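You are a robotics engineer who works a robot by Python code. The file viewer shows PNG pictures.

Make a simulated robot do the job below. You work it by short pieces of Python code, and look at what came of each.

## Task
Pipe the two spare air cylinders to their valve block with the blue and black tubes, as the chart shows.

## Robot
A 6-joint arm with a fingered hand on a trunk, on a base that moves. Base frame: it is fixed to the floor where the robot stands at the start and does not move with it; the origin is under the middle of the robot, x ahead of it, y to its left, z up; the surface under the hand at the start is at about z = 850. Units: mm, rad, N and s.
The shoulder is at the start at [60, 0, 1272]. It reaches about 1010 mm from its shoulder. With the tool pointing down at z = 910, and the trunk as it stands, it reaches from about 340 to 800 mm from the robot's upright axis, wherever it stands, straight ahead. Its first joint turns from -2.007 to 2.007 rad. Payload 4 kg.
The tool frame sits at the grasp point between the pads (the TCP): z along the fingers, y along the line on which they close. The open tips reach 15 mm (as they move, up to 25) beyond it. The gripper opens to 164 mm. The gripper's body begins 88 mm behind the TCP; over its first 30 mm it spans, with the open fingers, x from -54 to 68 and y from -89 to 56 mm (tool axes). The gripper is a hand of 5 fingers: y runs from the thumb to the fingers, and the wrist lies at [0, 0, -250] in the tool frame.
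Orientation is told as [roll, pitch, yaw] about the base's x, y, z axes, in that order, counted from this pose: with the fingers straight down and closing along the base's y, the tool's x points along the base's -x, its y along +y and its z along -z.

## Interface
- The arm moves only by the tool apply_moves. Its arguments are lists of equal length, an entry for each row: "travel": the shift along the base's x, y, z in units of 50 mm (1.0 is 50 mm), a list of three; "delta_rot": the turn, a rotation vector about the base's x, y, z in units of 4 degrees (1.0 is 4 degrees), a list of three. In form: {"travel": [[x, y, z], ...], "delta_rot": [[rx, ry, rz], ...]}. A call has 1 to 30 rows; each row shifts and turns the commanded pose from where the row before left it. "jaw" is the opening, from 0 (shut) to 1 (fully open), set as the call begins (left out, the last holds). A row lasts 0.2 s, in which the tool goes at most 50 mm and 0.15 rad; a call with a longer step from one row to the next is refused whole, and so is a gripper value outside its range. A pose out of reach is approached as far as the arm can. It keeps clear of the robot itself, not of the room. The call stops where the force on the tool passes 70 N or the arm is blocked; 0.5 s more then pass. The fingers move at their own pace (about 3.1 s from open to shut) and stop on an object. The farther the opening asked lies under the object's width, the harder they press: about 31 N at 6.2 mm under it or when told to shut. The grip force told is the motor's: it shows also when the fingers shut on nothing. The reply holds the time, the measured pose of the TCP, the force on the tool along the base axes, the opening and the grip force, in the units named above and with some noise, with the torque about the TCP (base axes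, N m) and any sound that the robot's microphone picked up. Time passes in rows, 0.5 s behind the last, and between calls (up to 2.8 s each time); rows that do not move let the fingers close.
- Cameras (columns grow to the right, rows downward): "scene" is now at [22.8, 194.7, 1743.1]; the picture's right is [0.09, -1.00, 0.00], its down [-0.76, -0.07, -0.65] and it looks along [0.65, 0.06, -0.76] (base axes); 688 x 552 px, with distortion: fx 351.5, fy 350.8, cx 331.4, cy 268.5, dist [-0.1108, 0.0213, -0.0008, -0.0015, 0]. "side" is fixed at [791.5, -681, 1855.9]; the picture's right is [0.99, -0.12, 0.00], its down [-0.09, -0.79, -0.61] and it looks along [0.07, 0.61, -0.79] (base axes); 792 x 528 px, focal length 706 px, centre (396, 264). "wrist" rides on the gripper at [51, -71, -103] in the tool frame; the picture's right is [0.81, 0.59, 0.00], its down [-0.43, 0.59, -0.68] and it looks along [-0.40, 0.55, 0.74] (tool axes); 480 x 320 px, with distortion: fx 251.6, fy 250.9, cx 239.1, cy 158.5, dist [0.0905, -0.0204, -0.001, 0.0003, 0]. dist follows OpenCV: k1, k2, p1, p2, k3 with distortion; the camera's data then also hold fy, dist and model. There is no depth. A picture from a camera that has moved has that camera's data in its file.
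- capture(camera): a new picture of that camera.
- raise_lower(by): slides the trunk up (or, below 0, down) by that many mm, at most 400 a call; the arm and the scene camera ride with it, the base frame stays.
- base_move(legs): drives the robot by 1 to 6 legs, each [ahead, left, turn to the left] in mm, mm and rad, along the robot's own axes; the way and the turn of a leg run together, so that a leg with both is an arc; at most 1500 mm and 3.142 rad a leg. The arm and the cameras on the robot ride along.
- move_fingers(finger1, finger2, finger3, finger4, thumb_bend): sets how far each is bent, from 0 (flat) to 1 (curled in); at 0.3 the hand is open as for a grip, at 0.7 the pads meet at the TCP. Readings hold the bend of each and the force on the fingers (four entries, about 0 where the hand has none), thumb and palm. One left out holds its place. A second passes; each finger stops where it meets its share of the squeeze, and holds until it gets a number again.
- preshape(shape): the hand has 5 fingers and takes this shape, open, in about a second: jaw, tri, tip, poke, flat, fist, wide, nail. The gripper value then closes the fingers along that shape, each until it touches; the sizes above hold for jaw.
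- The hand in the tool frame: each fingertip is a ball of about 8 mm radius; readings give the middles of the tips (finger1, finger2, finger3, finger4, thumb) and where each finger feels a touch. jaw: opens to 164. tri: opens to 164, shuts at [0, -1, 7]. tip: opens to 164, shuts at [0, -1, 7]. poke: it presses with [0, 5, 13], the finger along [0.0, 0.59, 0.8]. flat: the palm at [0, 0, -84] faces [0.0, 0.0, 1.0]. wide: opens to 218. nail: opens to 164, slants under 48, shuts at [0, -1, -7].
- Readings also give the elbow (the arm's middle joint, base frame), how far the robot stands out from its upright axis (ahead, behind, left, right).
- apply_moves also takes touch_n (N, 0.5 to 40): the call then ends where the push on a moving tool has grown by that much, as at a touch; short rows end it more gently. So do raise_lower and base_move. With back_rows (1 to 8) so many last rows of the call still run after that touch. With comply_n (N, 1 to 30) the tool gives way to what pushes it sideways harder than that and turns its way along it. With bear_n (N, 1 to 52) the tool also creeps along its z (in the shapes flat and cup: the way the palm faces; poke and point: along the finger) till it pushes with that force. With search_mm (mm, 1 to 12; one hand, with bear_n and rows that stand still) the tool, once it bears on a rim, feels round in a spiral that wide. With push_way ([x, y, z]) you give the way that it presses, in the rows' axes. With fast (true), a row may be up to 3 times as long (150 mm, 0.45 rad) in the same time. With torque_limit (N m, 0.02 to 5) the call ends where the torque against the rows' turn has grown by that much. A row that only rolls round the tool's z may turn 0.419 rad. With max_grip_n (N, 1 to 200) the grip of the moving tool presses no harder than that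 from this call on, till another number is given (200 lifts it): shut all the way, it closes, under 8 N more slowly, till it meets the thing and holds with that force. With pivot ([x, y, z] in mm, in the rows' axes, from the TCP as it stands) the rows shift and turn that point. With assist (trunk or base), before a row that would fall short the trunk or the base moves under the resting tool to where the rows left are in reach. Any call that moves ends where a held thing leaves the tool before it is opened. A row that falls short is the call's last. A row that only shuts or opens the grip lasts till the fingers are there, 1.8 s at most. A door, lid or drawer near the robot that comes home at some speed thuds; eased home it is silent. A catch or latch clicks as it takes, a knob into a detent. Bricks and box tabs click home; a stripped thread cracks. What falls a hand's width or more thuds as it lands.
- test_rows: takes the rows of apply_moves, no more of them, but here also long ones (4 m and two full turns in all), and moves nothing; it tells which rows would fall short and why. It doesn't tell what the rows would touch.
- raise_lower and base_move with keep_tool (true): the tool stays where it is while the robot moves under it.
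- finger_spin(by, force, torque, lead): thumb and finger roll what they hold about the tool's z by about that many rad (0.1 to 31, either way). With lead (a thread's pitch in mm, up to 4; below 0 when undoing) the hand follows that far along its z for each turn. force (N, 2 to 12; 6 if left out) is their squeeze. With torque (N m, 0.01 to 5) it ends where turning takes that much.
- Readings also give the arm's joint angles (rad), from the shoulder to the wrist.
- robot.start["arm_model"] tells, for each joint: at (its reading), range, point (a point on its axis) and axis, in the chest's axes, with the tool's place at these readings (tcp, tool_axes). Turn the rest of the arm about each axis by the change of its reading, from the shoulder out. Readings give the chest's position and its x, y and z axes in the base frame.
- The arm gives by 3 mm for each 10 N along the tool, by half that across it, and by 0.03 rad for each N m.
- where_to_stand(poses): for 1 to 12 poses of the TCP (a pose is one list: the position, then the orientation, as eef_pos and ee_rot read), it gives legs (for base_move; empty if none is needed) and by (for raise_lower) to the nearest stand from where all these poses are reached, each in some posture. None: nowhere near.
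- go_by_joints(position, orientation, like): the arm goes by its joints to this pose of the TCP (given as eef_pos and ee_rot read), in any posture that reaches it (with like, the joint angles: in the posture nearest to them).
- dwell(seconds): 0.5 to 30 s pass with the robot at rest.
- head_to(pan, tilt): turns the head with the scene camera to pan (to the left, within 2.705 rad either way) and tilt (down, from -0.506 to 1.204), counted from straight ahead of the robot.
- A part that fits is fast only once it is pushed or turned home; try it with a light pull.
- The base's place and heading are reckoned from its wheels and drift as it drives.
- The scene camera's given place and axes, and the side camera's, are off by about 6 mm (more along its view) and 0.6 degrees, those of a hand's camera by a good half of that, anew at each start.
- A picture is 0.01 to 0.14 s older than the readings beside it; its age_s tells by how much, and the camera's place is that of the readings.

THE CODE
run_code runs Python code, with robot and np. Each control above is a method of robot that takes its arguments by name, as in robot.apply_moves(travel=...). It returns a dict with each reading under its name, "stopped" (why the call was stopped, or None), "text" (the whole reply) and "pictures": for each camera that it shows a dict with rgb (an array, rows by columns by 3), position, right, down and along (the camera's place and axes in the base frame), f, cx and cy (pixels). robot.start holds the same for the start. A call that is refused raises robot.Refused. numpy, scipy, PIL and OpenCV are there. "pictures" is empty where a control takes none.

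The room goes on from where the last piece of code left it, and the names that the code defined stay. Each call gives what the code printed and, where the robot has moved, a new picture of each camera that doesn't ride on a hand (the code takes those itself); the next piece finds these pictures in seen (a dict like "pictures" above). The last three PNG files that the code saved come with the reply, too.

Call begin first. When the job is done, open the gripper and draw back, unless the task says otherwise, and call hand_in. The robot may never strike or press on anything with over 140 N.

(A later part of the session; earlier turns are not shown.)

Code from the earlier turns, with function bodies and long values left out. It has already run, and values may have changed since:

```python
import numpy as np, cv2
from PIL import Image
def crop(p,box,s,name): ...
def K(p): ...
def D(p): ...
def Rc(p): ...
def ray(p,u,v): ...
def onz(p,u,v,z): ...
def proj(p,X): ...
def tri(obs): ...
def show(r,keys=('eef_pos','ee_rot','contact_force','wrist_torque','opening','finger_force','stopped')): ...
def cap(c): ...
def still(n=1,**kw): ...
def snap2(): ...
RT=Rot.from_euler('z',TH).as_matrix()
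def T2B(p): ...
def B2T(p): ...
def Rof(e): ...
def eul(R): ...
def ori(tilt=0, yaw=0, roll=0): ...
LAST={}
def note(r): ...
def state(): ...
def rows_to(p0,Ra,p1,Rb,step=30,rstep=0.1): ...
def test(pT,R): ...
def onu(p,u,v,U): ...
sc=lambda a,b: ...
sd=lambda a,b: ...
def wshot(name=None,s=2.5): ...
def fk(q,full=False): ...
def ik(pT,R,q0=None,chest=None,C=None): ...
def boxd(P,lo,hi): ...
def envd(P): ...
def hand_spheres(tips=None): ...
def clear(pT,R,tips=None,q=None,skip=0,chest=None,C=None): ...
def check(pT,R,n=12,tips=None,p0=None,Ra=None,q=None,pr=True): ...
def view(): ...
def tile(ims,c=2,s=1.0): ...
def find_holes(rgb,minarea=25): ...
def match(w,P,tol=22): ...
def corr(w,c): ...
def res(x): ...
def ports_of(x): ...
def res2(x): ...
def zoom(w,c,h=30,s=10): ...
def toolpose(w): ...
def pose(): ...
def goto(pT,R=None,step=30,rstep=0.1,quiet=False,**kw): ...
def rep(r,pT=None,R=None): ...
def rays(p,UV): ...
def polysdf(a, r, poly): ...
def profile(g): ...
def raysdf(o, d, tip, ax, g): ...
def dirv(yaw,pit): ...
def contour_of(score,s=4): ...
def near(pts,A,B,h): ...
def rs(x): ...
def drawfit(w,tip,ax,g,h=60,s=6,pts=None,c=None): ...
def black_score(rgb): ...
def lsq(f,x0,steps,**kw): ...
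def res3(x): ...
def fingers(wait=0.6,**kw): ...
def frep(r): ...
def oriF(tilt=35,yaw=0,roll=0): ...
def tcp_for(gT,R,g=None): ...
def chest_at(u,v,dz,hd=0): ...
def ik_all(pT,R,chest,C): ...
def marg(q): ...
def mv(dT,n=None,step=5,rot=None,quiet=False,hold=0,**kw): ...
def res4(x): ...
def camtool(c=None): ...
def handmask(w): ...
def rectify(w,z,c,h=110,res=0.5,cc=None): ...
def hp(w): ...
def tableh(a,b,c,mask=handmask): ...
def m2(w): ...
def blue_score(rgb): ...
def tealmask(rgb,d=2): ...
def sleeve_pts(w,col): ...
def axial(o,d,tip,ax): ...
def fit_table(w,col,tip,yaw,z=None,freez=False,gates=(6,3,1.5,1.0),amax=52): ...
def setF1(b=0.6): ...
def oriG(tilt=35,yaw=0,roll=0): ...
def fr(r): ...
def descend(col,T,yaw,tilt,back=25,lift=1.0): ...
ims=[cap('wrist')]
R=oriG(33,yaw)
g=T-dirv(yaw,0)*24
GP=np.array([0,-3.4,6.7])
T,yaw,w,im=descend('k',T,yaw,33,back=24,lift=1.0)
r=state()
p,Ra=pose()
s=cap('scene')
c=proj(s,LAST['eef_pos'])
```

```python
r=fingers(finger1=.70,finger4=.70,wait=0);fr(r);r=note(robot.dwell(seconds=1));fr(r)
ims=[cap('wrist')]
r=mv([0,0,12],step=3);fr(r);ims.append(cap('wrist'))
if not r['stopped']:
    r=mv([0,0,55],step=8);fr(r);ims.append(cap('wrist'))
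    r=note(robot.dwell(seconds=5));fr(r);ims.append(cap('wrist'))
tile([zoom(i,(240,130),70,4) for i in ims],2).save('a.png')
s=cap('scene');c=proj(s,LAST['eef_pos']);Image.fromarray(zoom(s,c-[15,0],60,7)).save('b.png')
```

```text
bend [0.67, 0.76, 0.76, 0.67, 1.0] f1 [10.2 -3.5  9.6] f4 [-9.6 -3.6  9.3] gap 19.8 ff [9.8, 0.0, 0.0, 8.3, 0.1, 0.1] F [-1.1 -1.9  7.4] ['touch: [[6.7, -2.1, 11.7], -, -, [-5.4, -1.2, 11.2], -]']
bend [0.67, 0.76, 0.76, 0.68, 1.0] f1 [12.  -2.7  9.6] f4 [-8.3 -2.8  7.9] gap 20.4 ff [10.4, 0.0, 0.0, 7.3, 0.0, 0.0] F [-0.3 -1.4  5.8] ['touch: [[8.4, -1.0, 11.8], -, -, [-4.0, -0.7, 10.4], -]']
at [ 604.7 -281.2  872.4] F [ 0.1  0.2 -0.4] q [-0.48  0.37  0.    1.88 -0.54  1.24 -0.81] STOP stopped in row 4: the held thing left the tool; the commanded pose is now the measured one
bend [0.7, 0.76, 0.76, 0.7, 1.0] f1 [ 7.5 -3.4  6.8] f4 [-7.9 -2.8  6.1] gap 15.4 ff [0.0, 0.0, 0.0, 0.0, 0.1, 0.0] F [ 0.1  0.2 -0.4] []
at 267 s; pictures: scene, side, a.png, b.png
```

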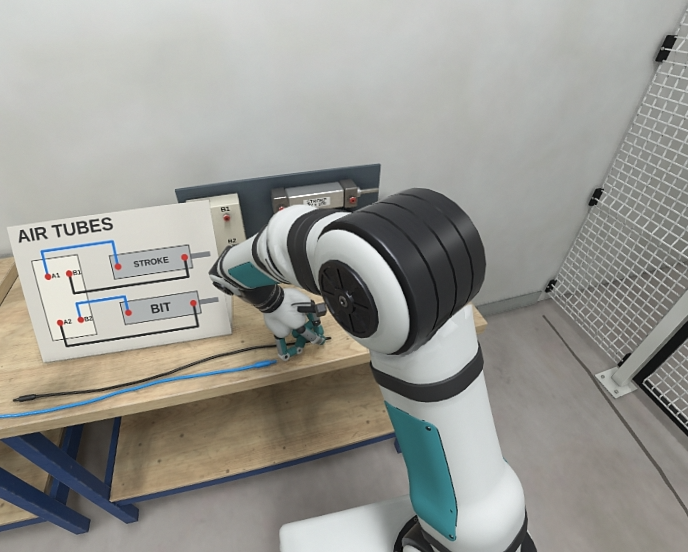

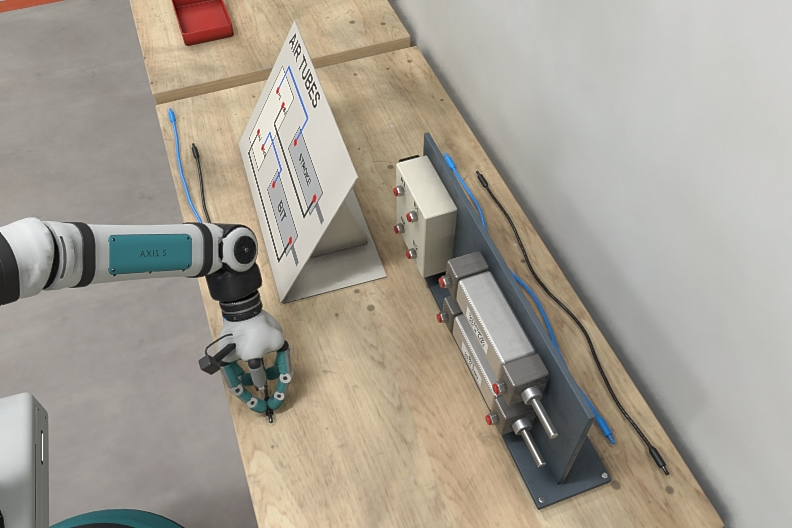

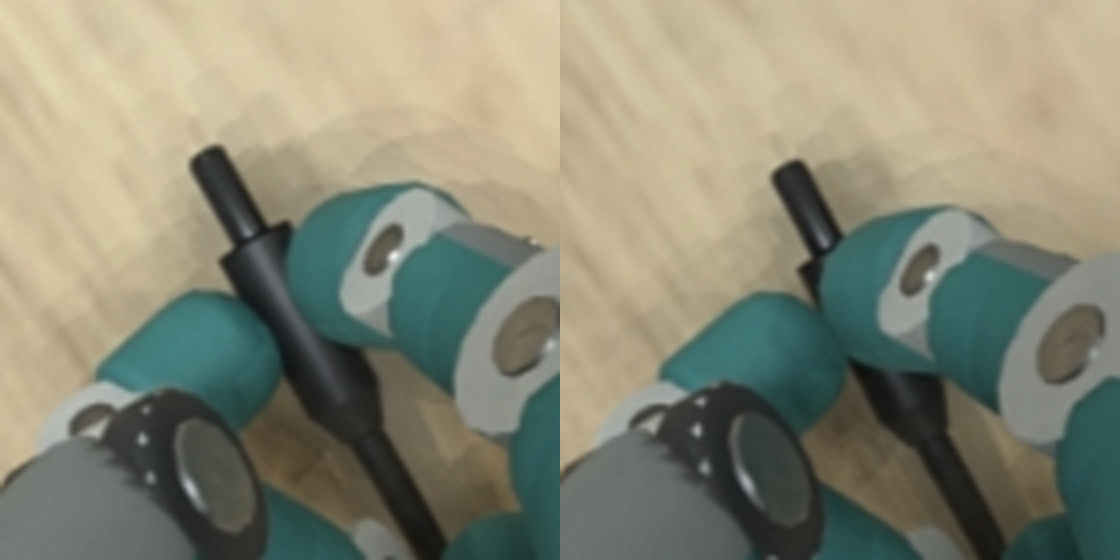

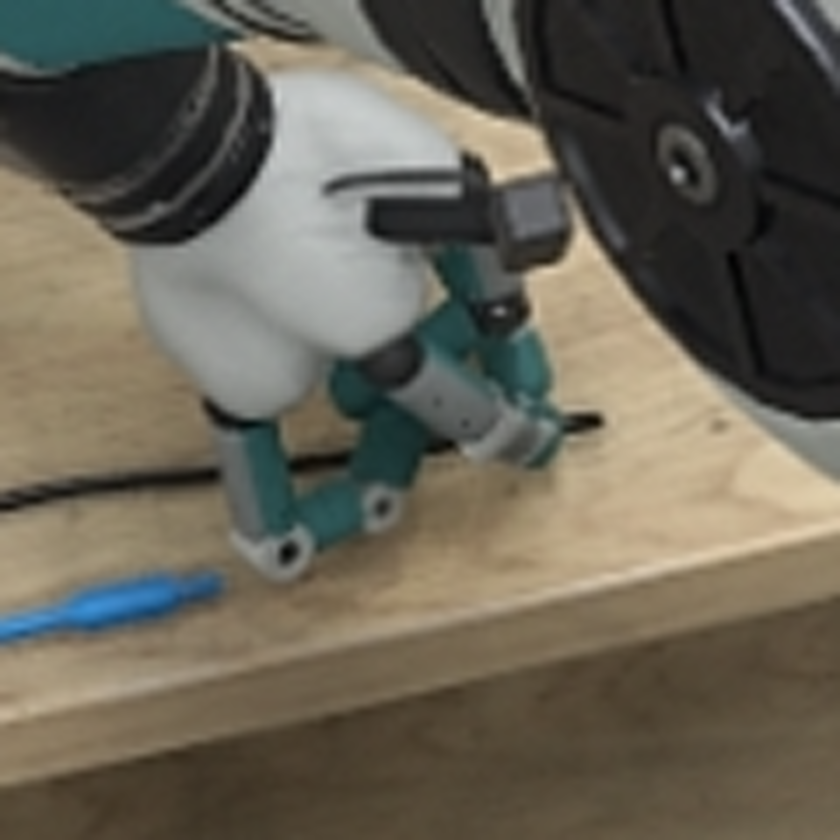

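```python
r=fingers(finger1=.645,finger4=.645,wait=.6)
r=mv([0,0,6],step=6,quiet=True)
w=view();T,yaw,im=fit_table(w,'k',T,yaw)
def descend(col,T,yaw,tilt,back=23,press=3.0):
    g=T-dirv(yaw,0)*back;R=oriG(tilt,yaw)
    r=goto(tcp_for([g[0],g[1],872],R),R,step=10,quiet=True)
    w=view();T,yaw,im=fit_table(w,col,T,yaw)
    g=T-dirv(yaw,0)*back;p,Ra=pose();e=g-(p+RT.T@Ra@GP)
    r=mv([e[0],e[1],-5],n=2,quiet=True)
    r=mv([0,0,-14],step=.7,touch_n=2,quiet=True)
    for i in range(6):
        r=note(robot.dwell(seconds=.6));f=r['mean force'][2]
        if f>press-.6: break
        mv([0,0,-.8],n=1,quiet=True)
    fr(r)
    w=view();T,yaw,im=fit_table(w,col,T,yaw)
    p,Ra=pose();g=T-dirv(yaw,0)*back;print('tcp',p.round(1),'Fz',f,'grip point in tool',(Ra.T@T2B(g-p)).round(1),'axis in tool',(Ra.T@T2B(dirv(yaw,0))).round(2))
    return T,yaw,w,im
T,yaw,w,im=descend('k',T,yaw,33,back=22,press=3)
r=fingers(finger1=.685,finger4=.685,wait=0);fr(r);r=note(robot.dwell(seconds=1));fr(r)
ims=[cap('wrist')]
r=mv([0,0,10],step=2);fr(r);ims.append(cap('wrist'))
if not r['stopped']:
    r=mv([0,0,18],step=6);fr(r);ims.append(cap('wrist'))
tile([zoom(i,(240,130),70,4) for i in ims],2).save('a.png')
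```

```text
sleeve tip [ 607.  -310.2  857.1] yaw -92.7 n 191 rms 0.18
sleeve tip [ 608.9 -308.7  857.1] yaw -92.7 n 190 rms 0.20
bend [0.65, 0.76, 0.76, 0.64, 1.0] f1 [17.3 -5.5  5.5] f4 [-21.2  -5.1   6.3] gap 38.5 ff [2.1, 0.0, 0.0, 1.1, 0.1, 0.1] F [-0.9 -0.7  2.7] ['touch: [[17.3, -1.2, 15.5], -, -, [-21.7, -0.1, 15.0], -]']
sleeve tip [ 606.7 -309.2  857.1] yaw -92.5 n 242 rms 0.16
tcp [ 607.3 -281.2  862.3] Fz 3.26 grip point in tool [-0.6 -2.2  7.7] axis in tool [-0.   -0.84  0.55]
bend [0.68, 0.76, 0.76, 0.68, 1.0] f1 [12.4 -2.5  6.1] f4 [-11.1  -4.7   7. ] gap 23.6 ff [7.6, 0.0, 0.0, 1.3, 0.0, 0.0] F [ 0.8 -1.8  7.7] ['touch: [[11.8, 1.9, 13.7], -, -, [-4.4, -2.8, 8.1], -]']
bend [0.69, 0.76, 0.76, 0.66, 1.0] f1 [ 8.4 -4.9  6.5] f4 [-12.8  -6.9   8.1] gap 21.4 ff [2.9, 0.0, 0.0, 3.2, 0.0, 0.1] F [0.8 1.9 3.3] ['touch: [[3.1, -5.0, 8.0], -, -, [-7.0, -6.0, 8.8], -]']
at [ 606.8 -279.4  865.7] F [-1.9  1.2  5.3] q [-0.47  0.4   0.    1.86 -0.53  1.23 -0.8 ] STOP stopped in row 2: the held thing left the tool; the commanded pose is now the measured one
bend [0.67, 0.76, 0.76, 0.69, 1.0] f1 [13.1 -1.8  7.4] f4 [-8.8 -5.5  6.4] gap 22.2 ff [6.3, 0.1, 0.0, 1.9, 0.1, 0.0] F [-1.9  1.2  5.3] ['touch: [[10.6, 0.7, 14.0], -, -, [-3.2, -4.5, 9.8], -]']
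at 280 s; pictures: scene, side, a.png
```

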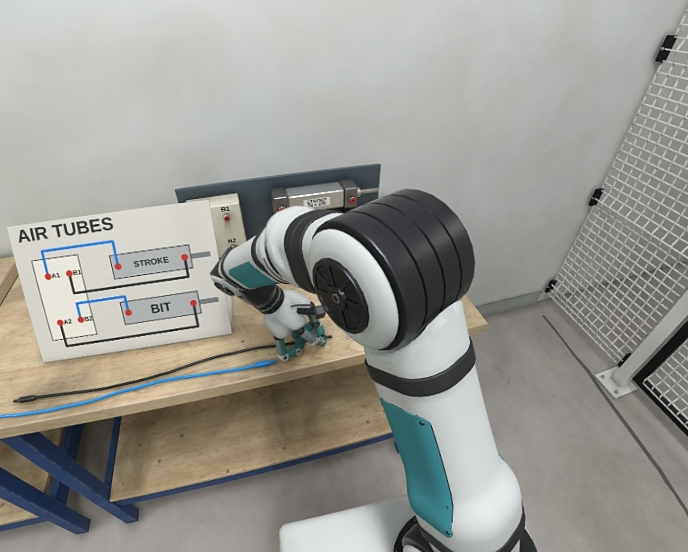

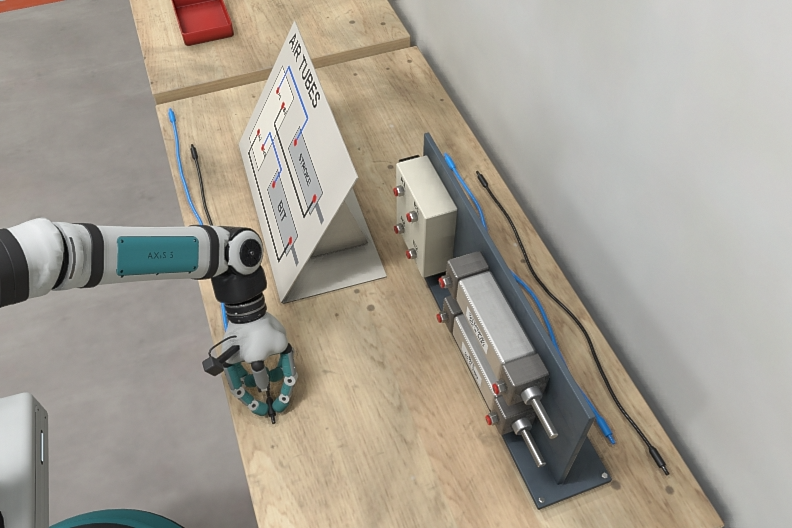

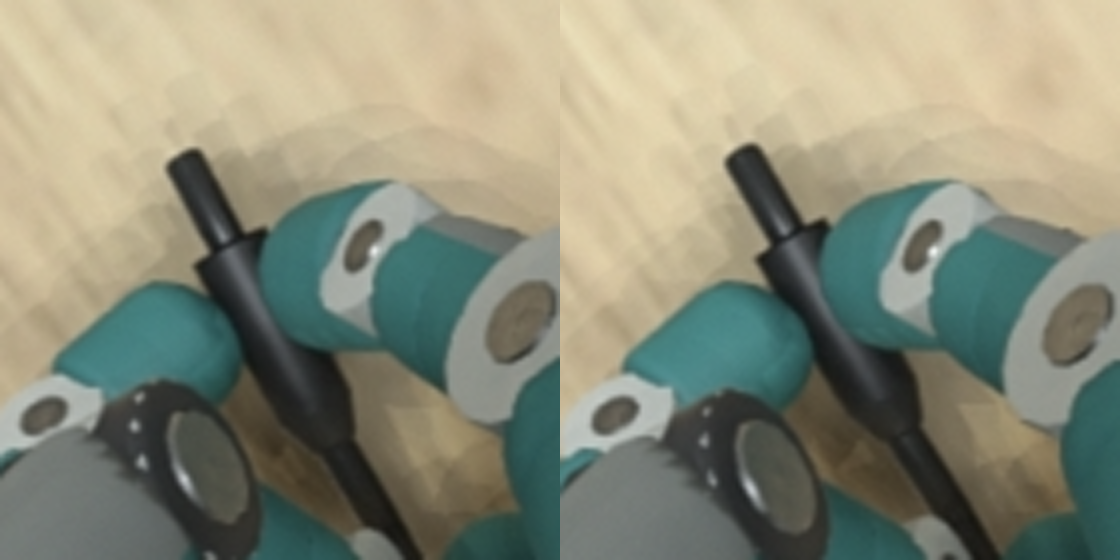

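```python
ims=[]
for i in range(3):
    r=mv([0,0,6],step=2);fr(r);ims.append(cap('wrist'))
tile([zoom(i,(240,130),70,4) for i in ims],2).save('a.png')
```

```text
at [ 608.1 -279.4  865.9] F [-1.5 -0.2  1.9] q [-0.47  0.4   0.    1.86 -0.53  1.23 -0.8 ] STOP stopped in row 3: the held thing left the tool; the commanded pose is now the measured one
bend [0.68, 0.76, 0.76, 0.69, 1.0] f1 [11.  -4.6  6.2] f4 [-8.8 -5.5  6.4] gap 19.8 ff [2.4, 0.1, 0.1, 1.9, 0.1, 0.0] F [-1.5 -0.2  1.9] ['touch: [[5.8, -2.4, 9.8], -, -, [-3.5, -4.5, 9.7], -]']
at [ 608.4 -280.3  869.2] F [ 0.3 -0.5  0.1] q [-0.47  0.39  0.    1.86 -0.53  1.24 -0.8 ] STOP stopped in row 3: the held thing left the tool; the commanded pose is now the measured one
bend [0.67, 0.76, 0.76, 0.7, 1.0] f1 [12.  -3.2  7.5] f4 [-7.4 -5.1  6.7] gap 19.5 ff [0.1, 0.0, 0.1, 0.0, 0.1, 0.1] F [ 0.3 -0.5  0.1] []
at [ 609.2 -279.8  875. ] F [-0.1 -0.1  0.3] q [-0.47  0.38  0.    1.85 -0.52  1.25 -0.81] 
bend [0.68, 0.76, 0.76, 0.7, 1.0] f1 [12.  -3.2  7.5] f4 [-7.4 -5.1  6.7] gap 19.5 ff [0.1, 0.1, 0.0, 0.0, 0.1, 0.1] F [-0.1 -0.1  0.3] []
at 283 s; pictures: scene, side, a.png
```

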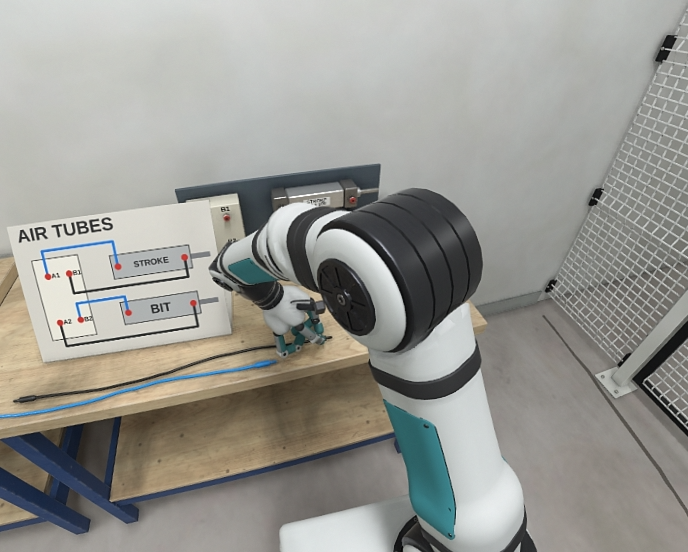

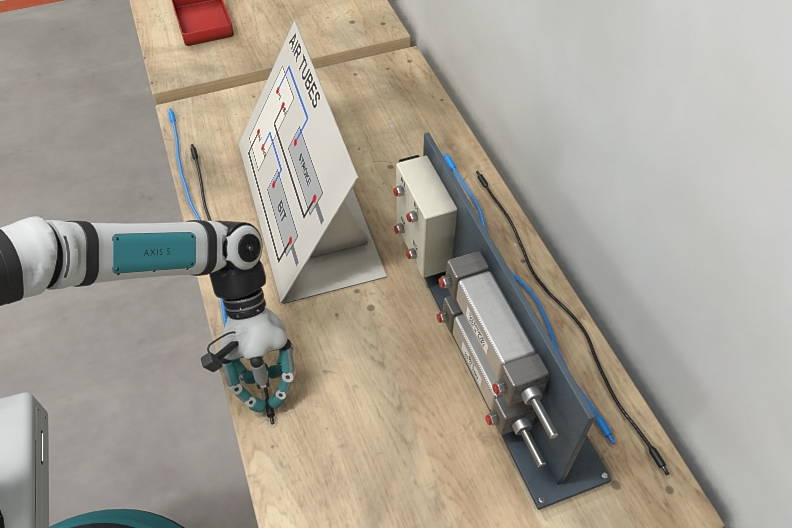

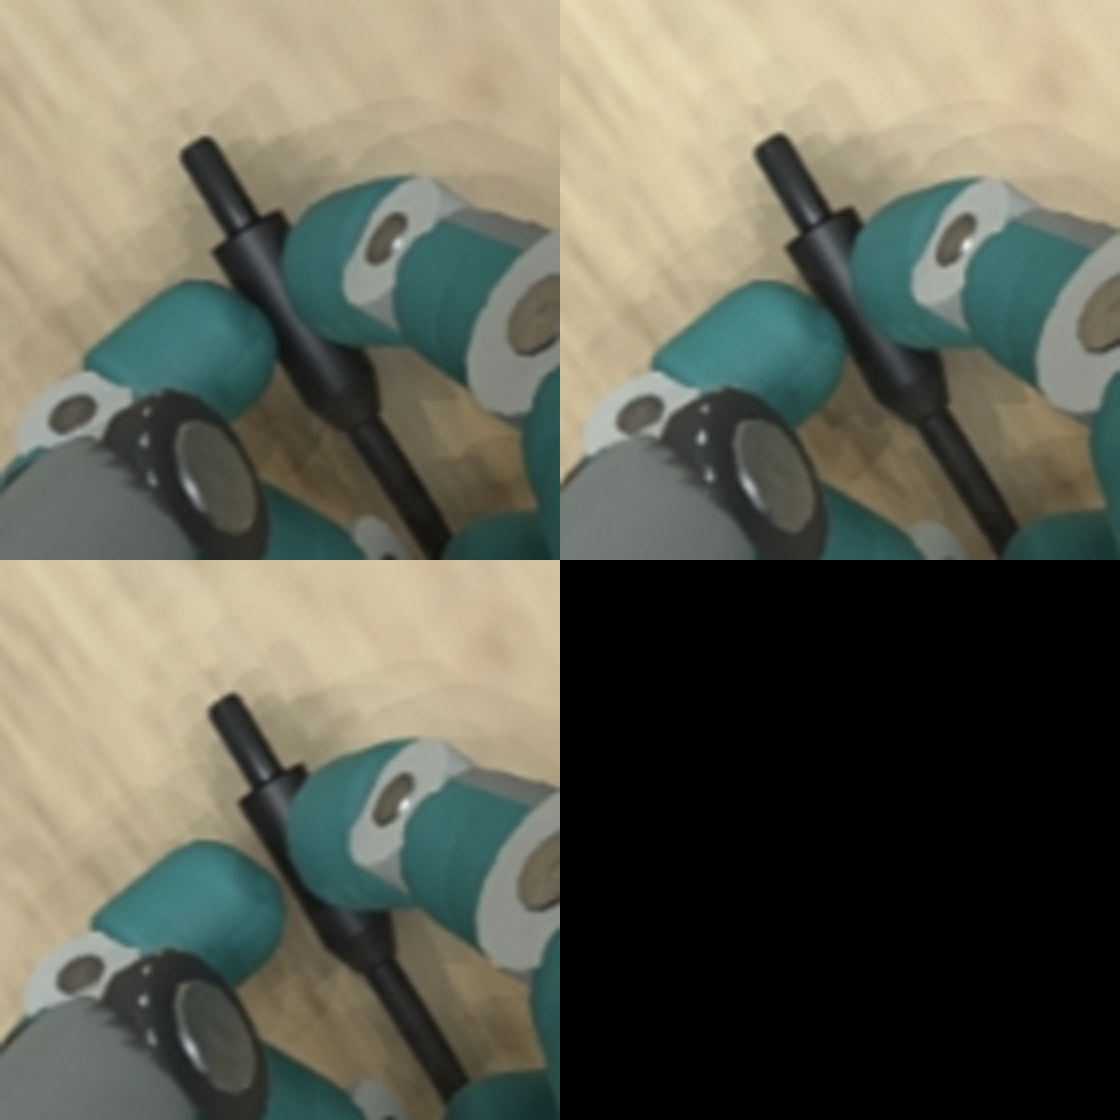

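```python
r=mv([0,0,60],step=15,quiet=True)
w=view();T,yaw,im=fit_table(w,'k',T,yaw)
R=ori(0,yaw);g=T-dirv(yaw,0)*25
check([g[0],g[1],930],R)
r=goto([g[0],g[1],930],R,step=20)
robot.preshape(shape='nail');r=note(still(10,jaw=0.16));r=note(robot.dwell(seconds=2));frep(r)
r=goto([g[0],g[1],880],R,step=15)
w=view();T,yaw,im=fit_table(w,'k',T,yaw)
tile([w],1,2).save('a.png')
s=cap('scene');c=proj(s,LAST['eef_pos']);Image.fromarray(zoom(s,c-[0,15],60,7)).save('b.png')
```

```text
sleeve tip [ 607.9 -311.3  857.1] yaw -90.2 n 41 rms 0.09
  chk {'table': 64, 'panel': 189, 'chart': 104, 'wall': 479} ikerr 0.0 margin 0.04 j5 min|q5| 1.08 qend [-0.2   0.13  0.    1.93  0.    1.08  0.19]
at [ 606.5 -289.   931.1] F [-0.6 -0.8  0.5] err [-1.5 -2.6  1.1] rot 0.29deg q [-0.19  0.13  0.    1.94 -0.    1.08  0.18] 
bend [0.0, 0.7, 0.7, 0.0, 0.58] tips [[111.5, -36.1, -10.4], [11.6, 17.0, -7.0], [-11.6, 16.9, -7.6], [-112.9, -37.4, -10.1], [0.6, -21.8, -8.4]] ff [0.0, 0.0, 0.0, 0.0, 0.0, 0.0] grip 0.0 open 25.6
at [ 609.7 -286.   881.1] F [-0.1 -0.9  0.3] err [1.7 0.3 1.1] rot 0.28deg q [-0.19  0.19  0.    1.99  0.    0.95  0.18] 
sleeve tip [ 610.4 -314.9  857.1] yaw -90.5 n 116 rms 0.13
at 298 s; pictures: scene, side, a.png, b.png
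```

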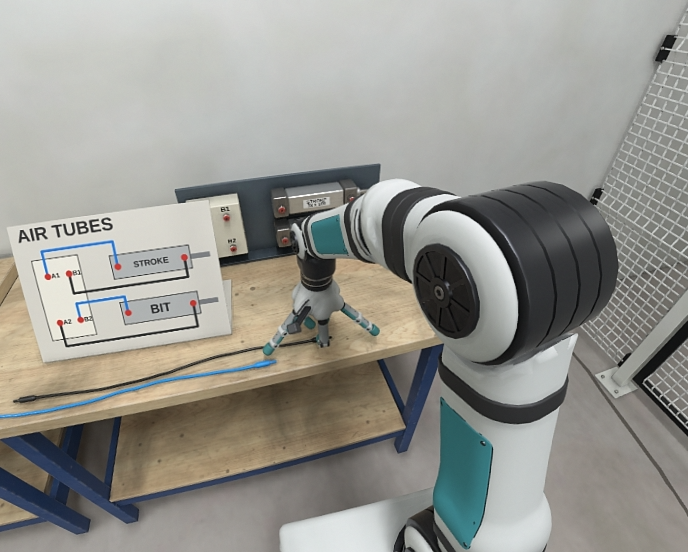

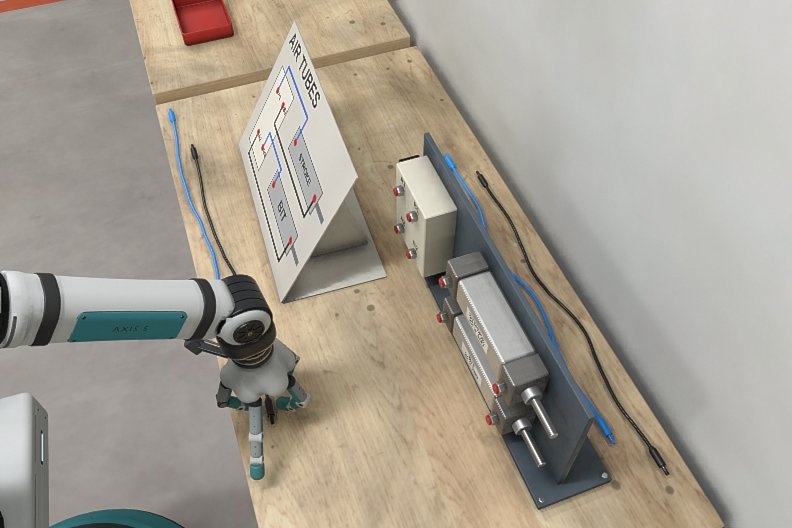

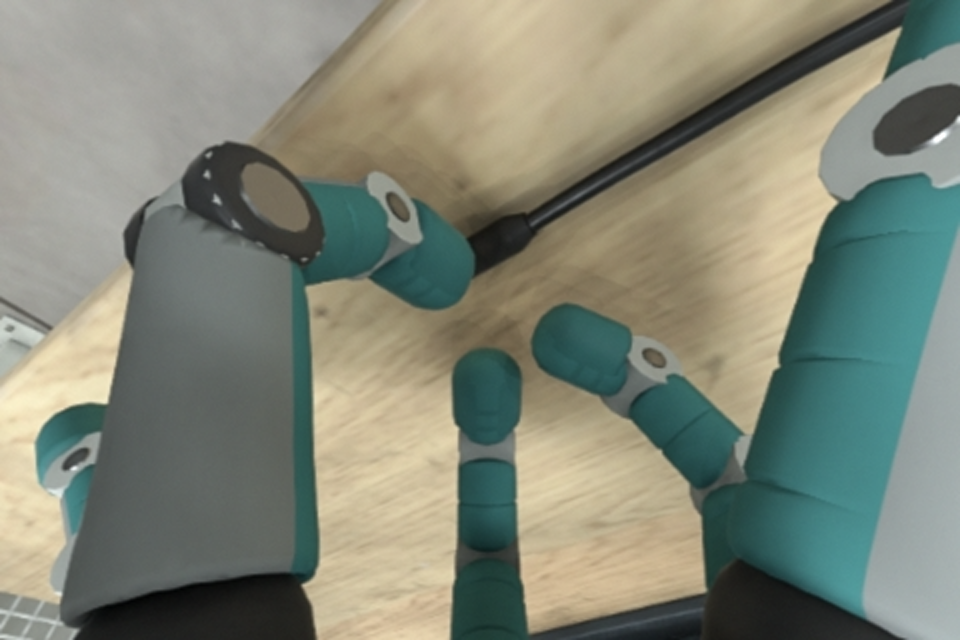

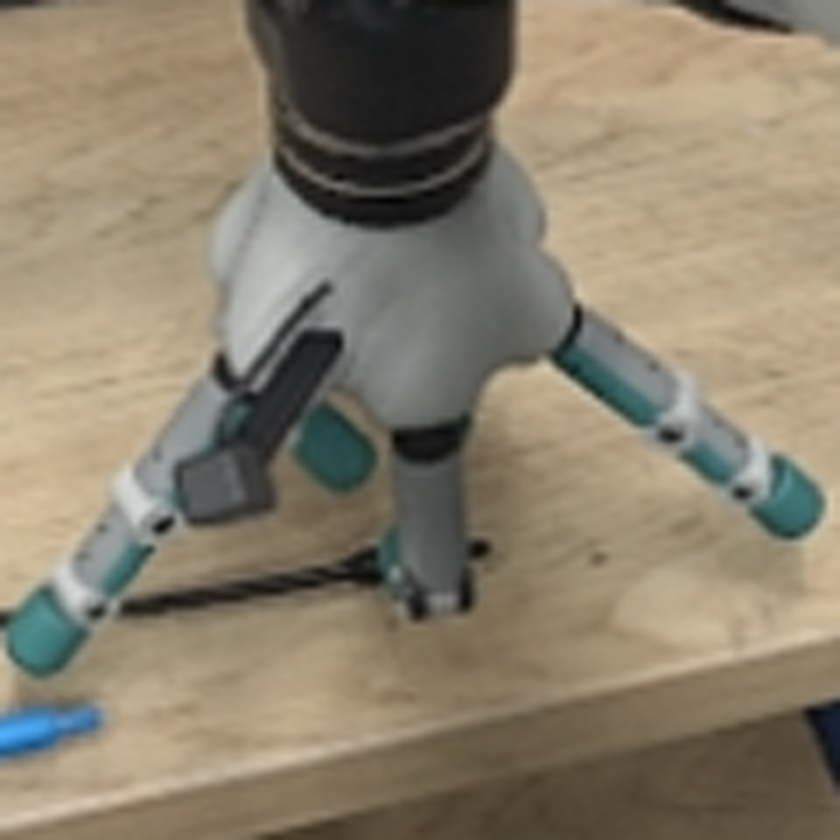

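```python
r=mv([0,0,35],step=15,quiet=True)
for y in (-30,30,84):
    R=ori(0,y);r=goto([609,-287,915],R,step=20,rstep=.14,quiet=(y!=84))
r=goto([609,-287,880],R,step=15)
w=view();T,yaw,im=fit_table(w,'k',[608,-311],-90.5)
tile([w],1,2).save('a.png');Image.fromarray(im).save('b.png')
```

```text
at [ 609.3 -289.9  913.5] F [-0.8 -0.3 -0.2] err [ 0.3 -2.9 -1.5] rot 0.41deg q [-0.18  0.15  0.    1.96  0.01  1.04 -2.86] 
at [ 607.8 -284.2  880.4] F [ 0.4  0.4 -0.5] err [-1.2  2.8  0.4] rot 0.34deg q [-0.2   0.19  0.    1.99  0.    0.96 -2.86] 
sleeve tip [ 603.8 -311.   857.1] yaw -90.6 n 153 rms 0.19
at 306 s; pictures: scene, side, a.png, b.png
```

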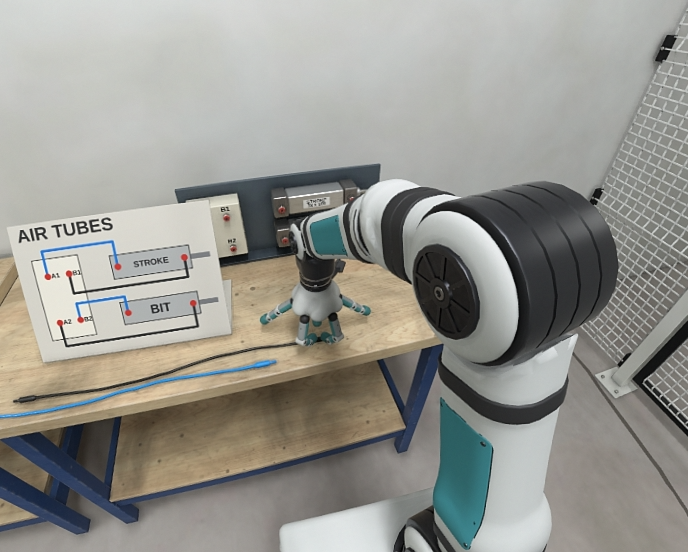

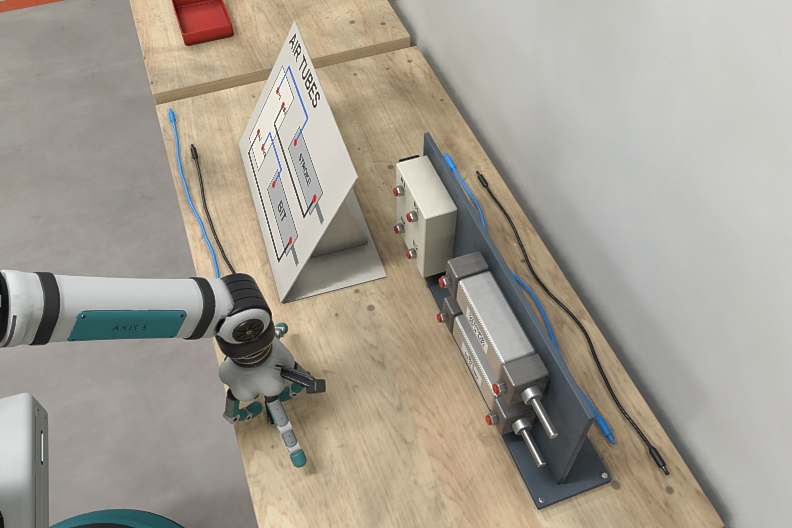

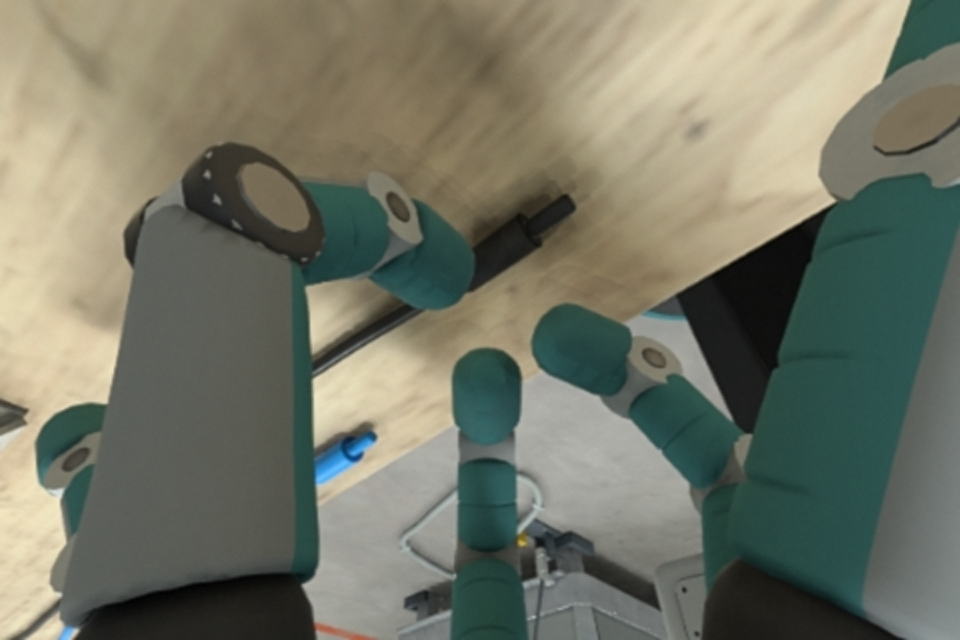

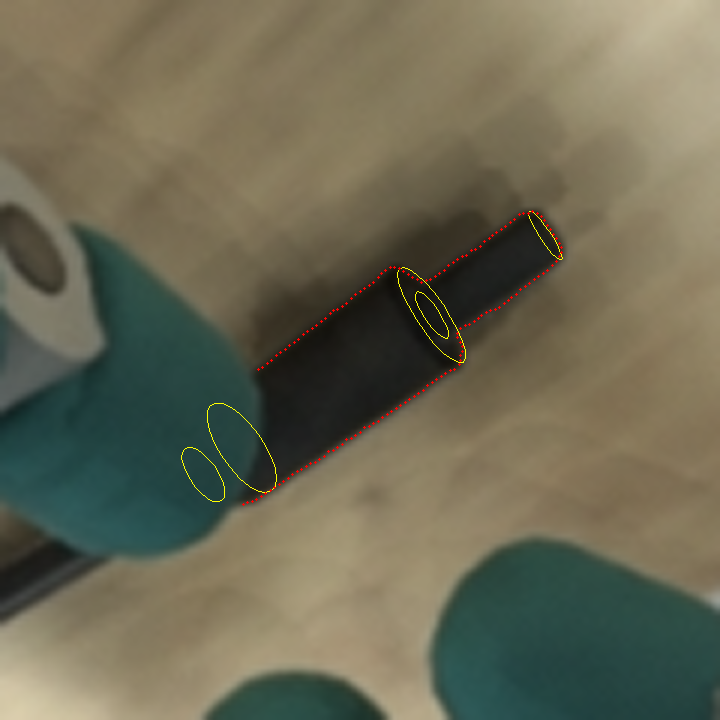

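```python
def fr3(r):
    print('open',r['opening'],'grip',r['finger_force'],'tips',[r['fingertips'][i] for i in(1,2,4)],'ff',r['finger forces'],'F',B2T(r['contact_force']).round(1),[l for l in r['text'].split('\n') if l.startswith('touch')])
r=goto([606.5,-288,866],R,step=8)
r=mv([0,0,-16],step=1,touch_n=2);fr3(r)
r=note(still(4,bear_n=3));rep(r);fr3(r)
ims=[cap('wrist')]
r=note(still(8,jaw=0,max_grip_n=5,bear_n=3));rep(r);fr3(r);ims.append(cap('wrist'))
r=mv([0,0,24],step=8);fr3(r);ims.append(cap('wrist'))
tile([zoom(i,(250,150),70,4) for i in ims],2).save('a.png')
```

```text
at [ 604.9 -289.   863.7] F [-0.3 -0.4  0. ] err [-1.6 -1.  -2.3] rot 0.54deg q [-0.2   0.21  0.    2.01 -0.01  0.92 -2.84] 
at [ 606.7 -289.9  850.8] F [-0.3 -0.1  0.1] q [-0.19  0.23  0.    2.02 -0.01  0.89 -2.84] STOP stopped in row 16: the force on the tool changed by as much as was asked; the commanded pose now lies on the row's line, as far along as the tool got
open 26.9 grip 0.1 tips [[13.1, 18.7, -7.0], [-12.7, 17.0, -6.9], [0.6, -21.8, -8.4]] ff [0.0, 0.2, 0.4, 0.1, 0.0, 0.0] F [-0.3 -0.1  0.1] ['touch: [-, -, [-12.7, 16.6, 0.7], -, -]']
at [ 607.  -289.7  850.4] F [-0.8 -1.2  2.9] q [-0.2   0.24  0.    2.02 -0.01  0.88 -2.84] 
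open 26.6 grip 0.1 tips [[13.5, 17.6, -7.6], [-11.9, 17.3, -8.1], [0.6, -21.8, -8.4]] ff [0.0, 0.8, 1.2, 0.0, 0.8, 0.0] F [-0.8 -1.2  2.9] ['touch: [-, [11.6, 17.1, 0.5], [-11.2, 17.1, 0.1], -, [0.5, -21.7, 0.1]]']
at [ 606.6 -289.4  850.6] F [1.3 0.  6.2] q [-0.19  0.23  0.    2.02 -0.01  0.88 -2.85] 
open 11.6 grip 4.6 tips [[8.4, 10.3, -8.0], [-7.9, 11.0, -8.4], [0.1, -14.4, -7.7]] ff [3.1, 1.8, 2.1, 3.1, 3.5, 0.0] F [1.3 0.  6.2] ['touch: [[104.8, -34.4, 2.0], [5.6, 4.7, -7.4], [-6.9, 5.2, -6.5], [-108.4, -35.2, 0.4], [0.4, -8.4, -6.7]]']
at [ 607.7 -289.5  872.6] F [-0.5  0.4 -0.4] q [-0.19  0.2   0.    2.   -0.01  0.94 -2.85] 
open 11.9 grip 5.3 tips [[8.4, 10.3, -8.0], [-7.9, 11.0, -8.4], [0.1, -14.4, -7.7]] ff [0.1, 1.9, 2.0, 0.1, 3.3, 0.1] F [-0.5  0.4 -0.4] ['touch: [-, [6.2, 5.6, -7.0], [-7.5, 5.3, -7.1], -, [-0.3, -7.4, -6.9]]']
at 315 s; pictures: scene, side, a.png
```

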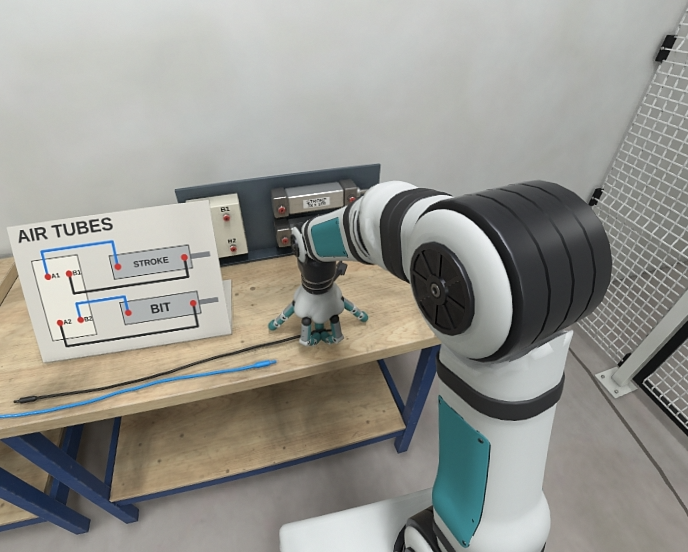

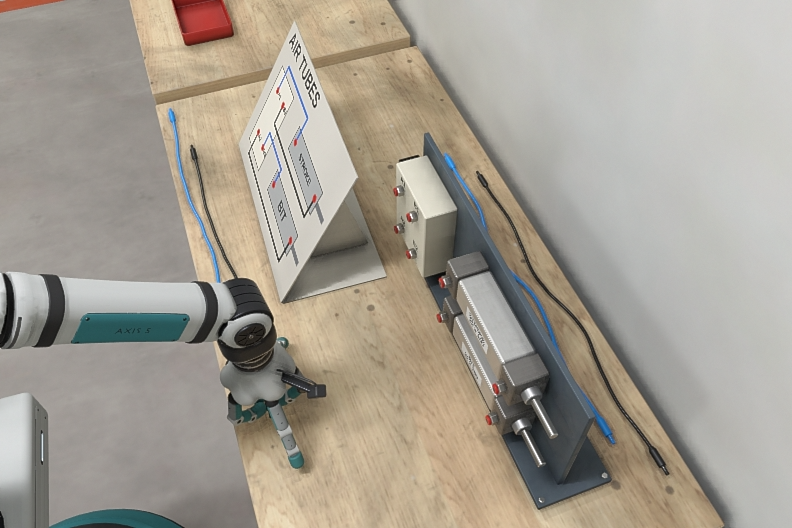

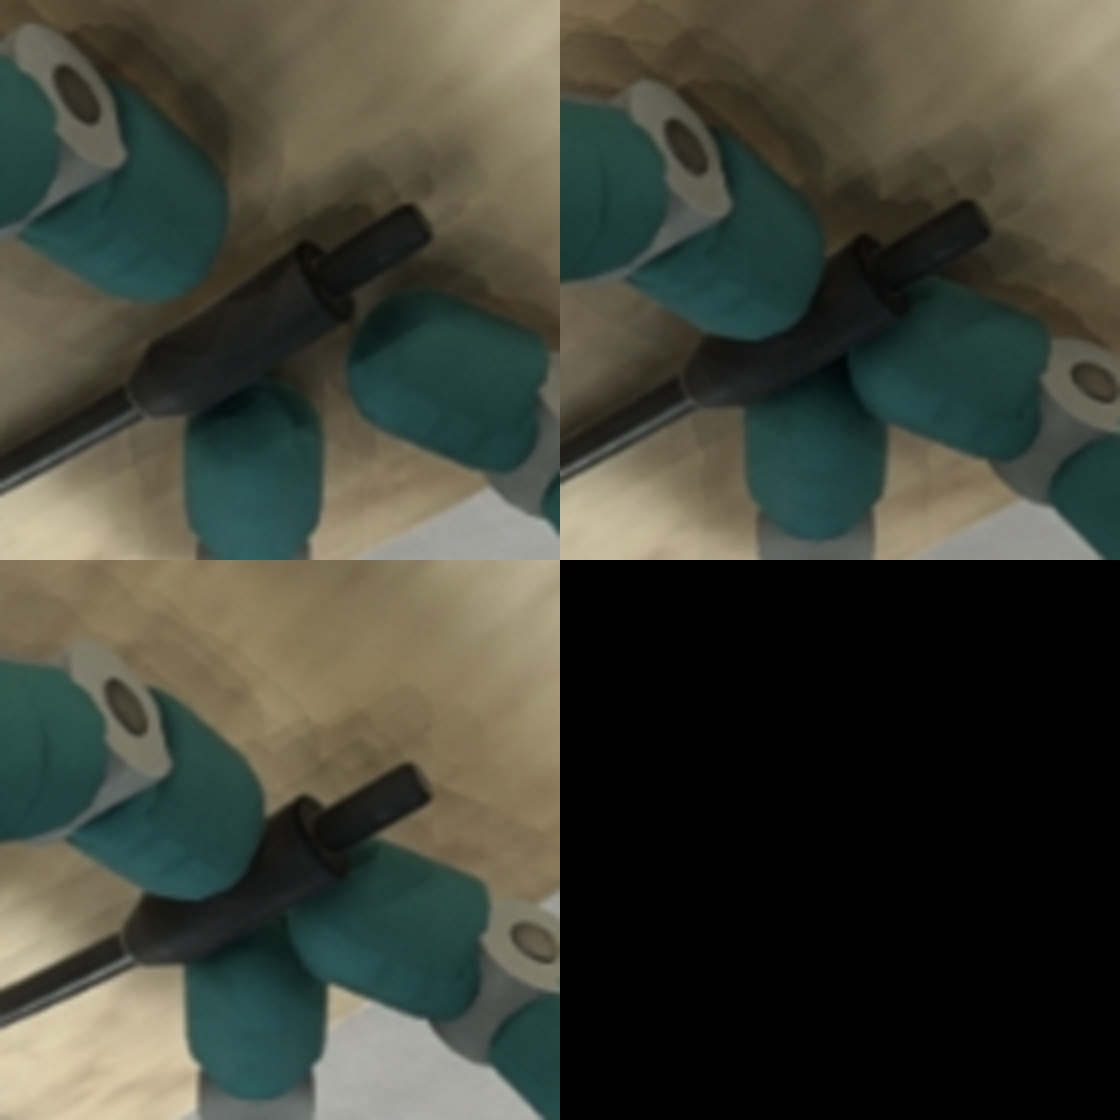

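```python
r=mv([0,0,-8],step=8,quiet=True)
ims=[]
for g_ in (10,16,24):
    r=note(still(6,jaw=0,max_grip_n=g_));print(g_,r['stopped'],end=' ');fr3(r);ims.append(cap('wrist'))
    if r['opening']<4: break
r=note(robot.dwell(seconds=4));fr3(r);ims.append(cap('wrist'))
tile([zoom(i,(250,150),70,4) for i in ims],2).save('a.png')
```

```text
10 None open 11.0 grip 9.9 tips [[7.1, 9.2, -8.1], [-7.5, 10.5, -7.7], [-0.5, -12.4, -7.7]] ff [0.0, 5.1, 4.2, 0.1, 8.1, 0.0] F [ 0.4 -1.2  0.4] ['touch: [-, [5.6, 4.2, -7.1], [-7.1, 5.4, -6.9], -, [0.1, -8.3, -7.3]]']
16 None open 10.3 grip 16.4 tips [[7.1, 9.2, -8.1], [-7.5, 10.5, -7.7], [0.1, -12.1, -8.1]] ff [0.0, 7.8, 7.9, 0.1, 13.6, 0.0] F [ 0.5 -0.8  0.2] ['touch: [-, [5.8, 4.9, -6.6], [-6.6, 4.8, -6.1], -, [-0.3, -8.4, -6.6]]']
24 None open 10.1 grip 23.9 tips [[7.1, 9.2, -8.1], [-7.5, 10.5, -7.7], [-0.3, -12.6, -9.2]] ff [0.0, 14.0, 12.6, 0.0, 20.5, 0.1] F [ 1.1 -0.  -0.5] ['touch: [-, [5.6, 5.3, -6.0], [-6.7, 4.2, -4.9], -, [0.2, -5.9, -7.8]]']
open 10.1 grip 23.7 tips [[7.1, 9.2, -8.1], [-7.5, 10.5, -7.7], [-0.3, -12.6, -9.2]] ff [0.0, 14.1, 12.9, 0.0, 21.1, 0.0] F [-0.5  0.8 -0.3] ['touch: [-, [6.0, 4.2, -6.2], [-6.2, 4.8, -5.2], -, [0.5, -7.8, -7.5]]']
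at 324 s; pictures: scene, side, a.png
```

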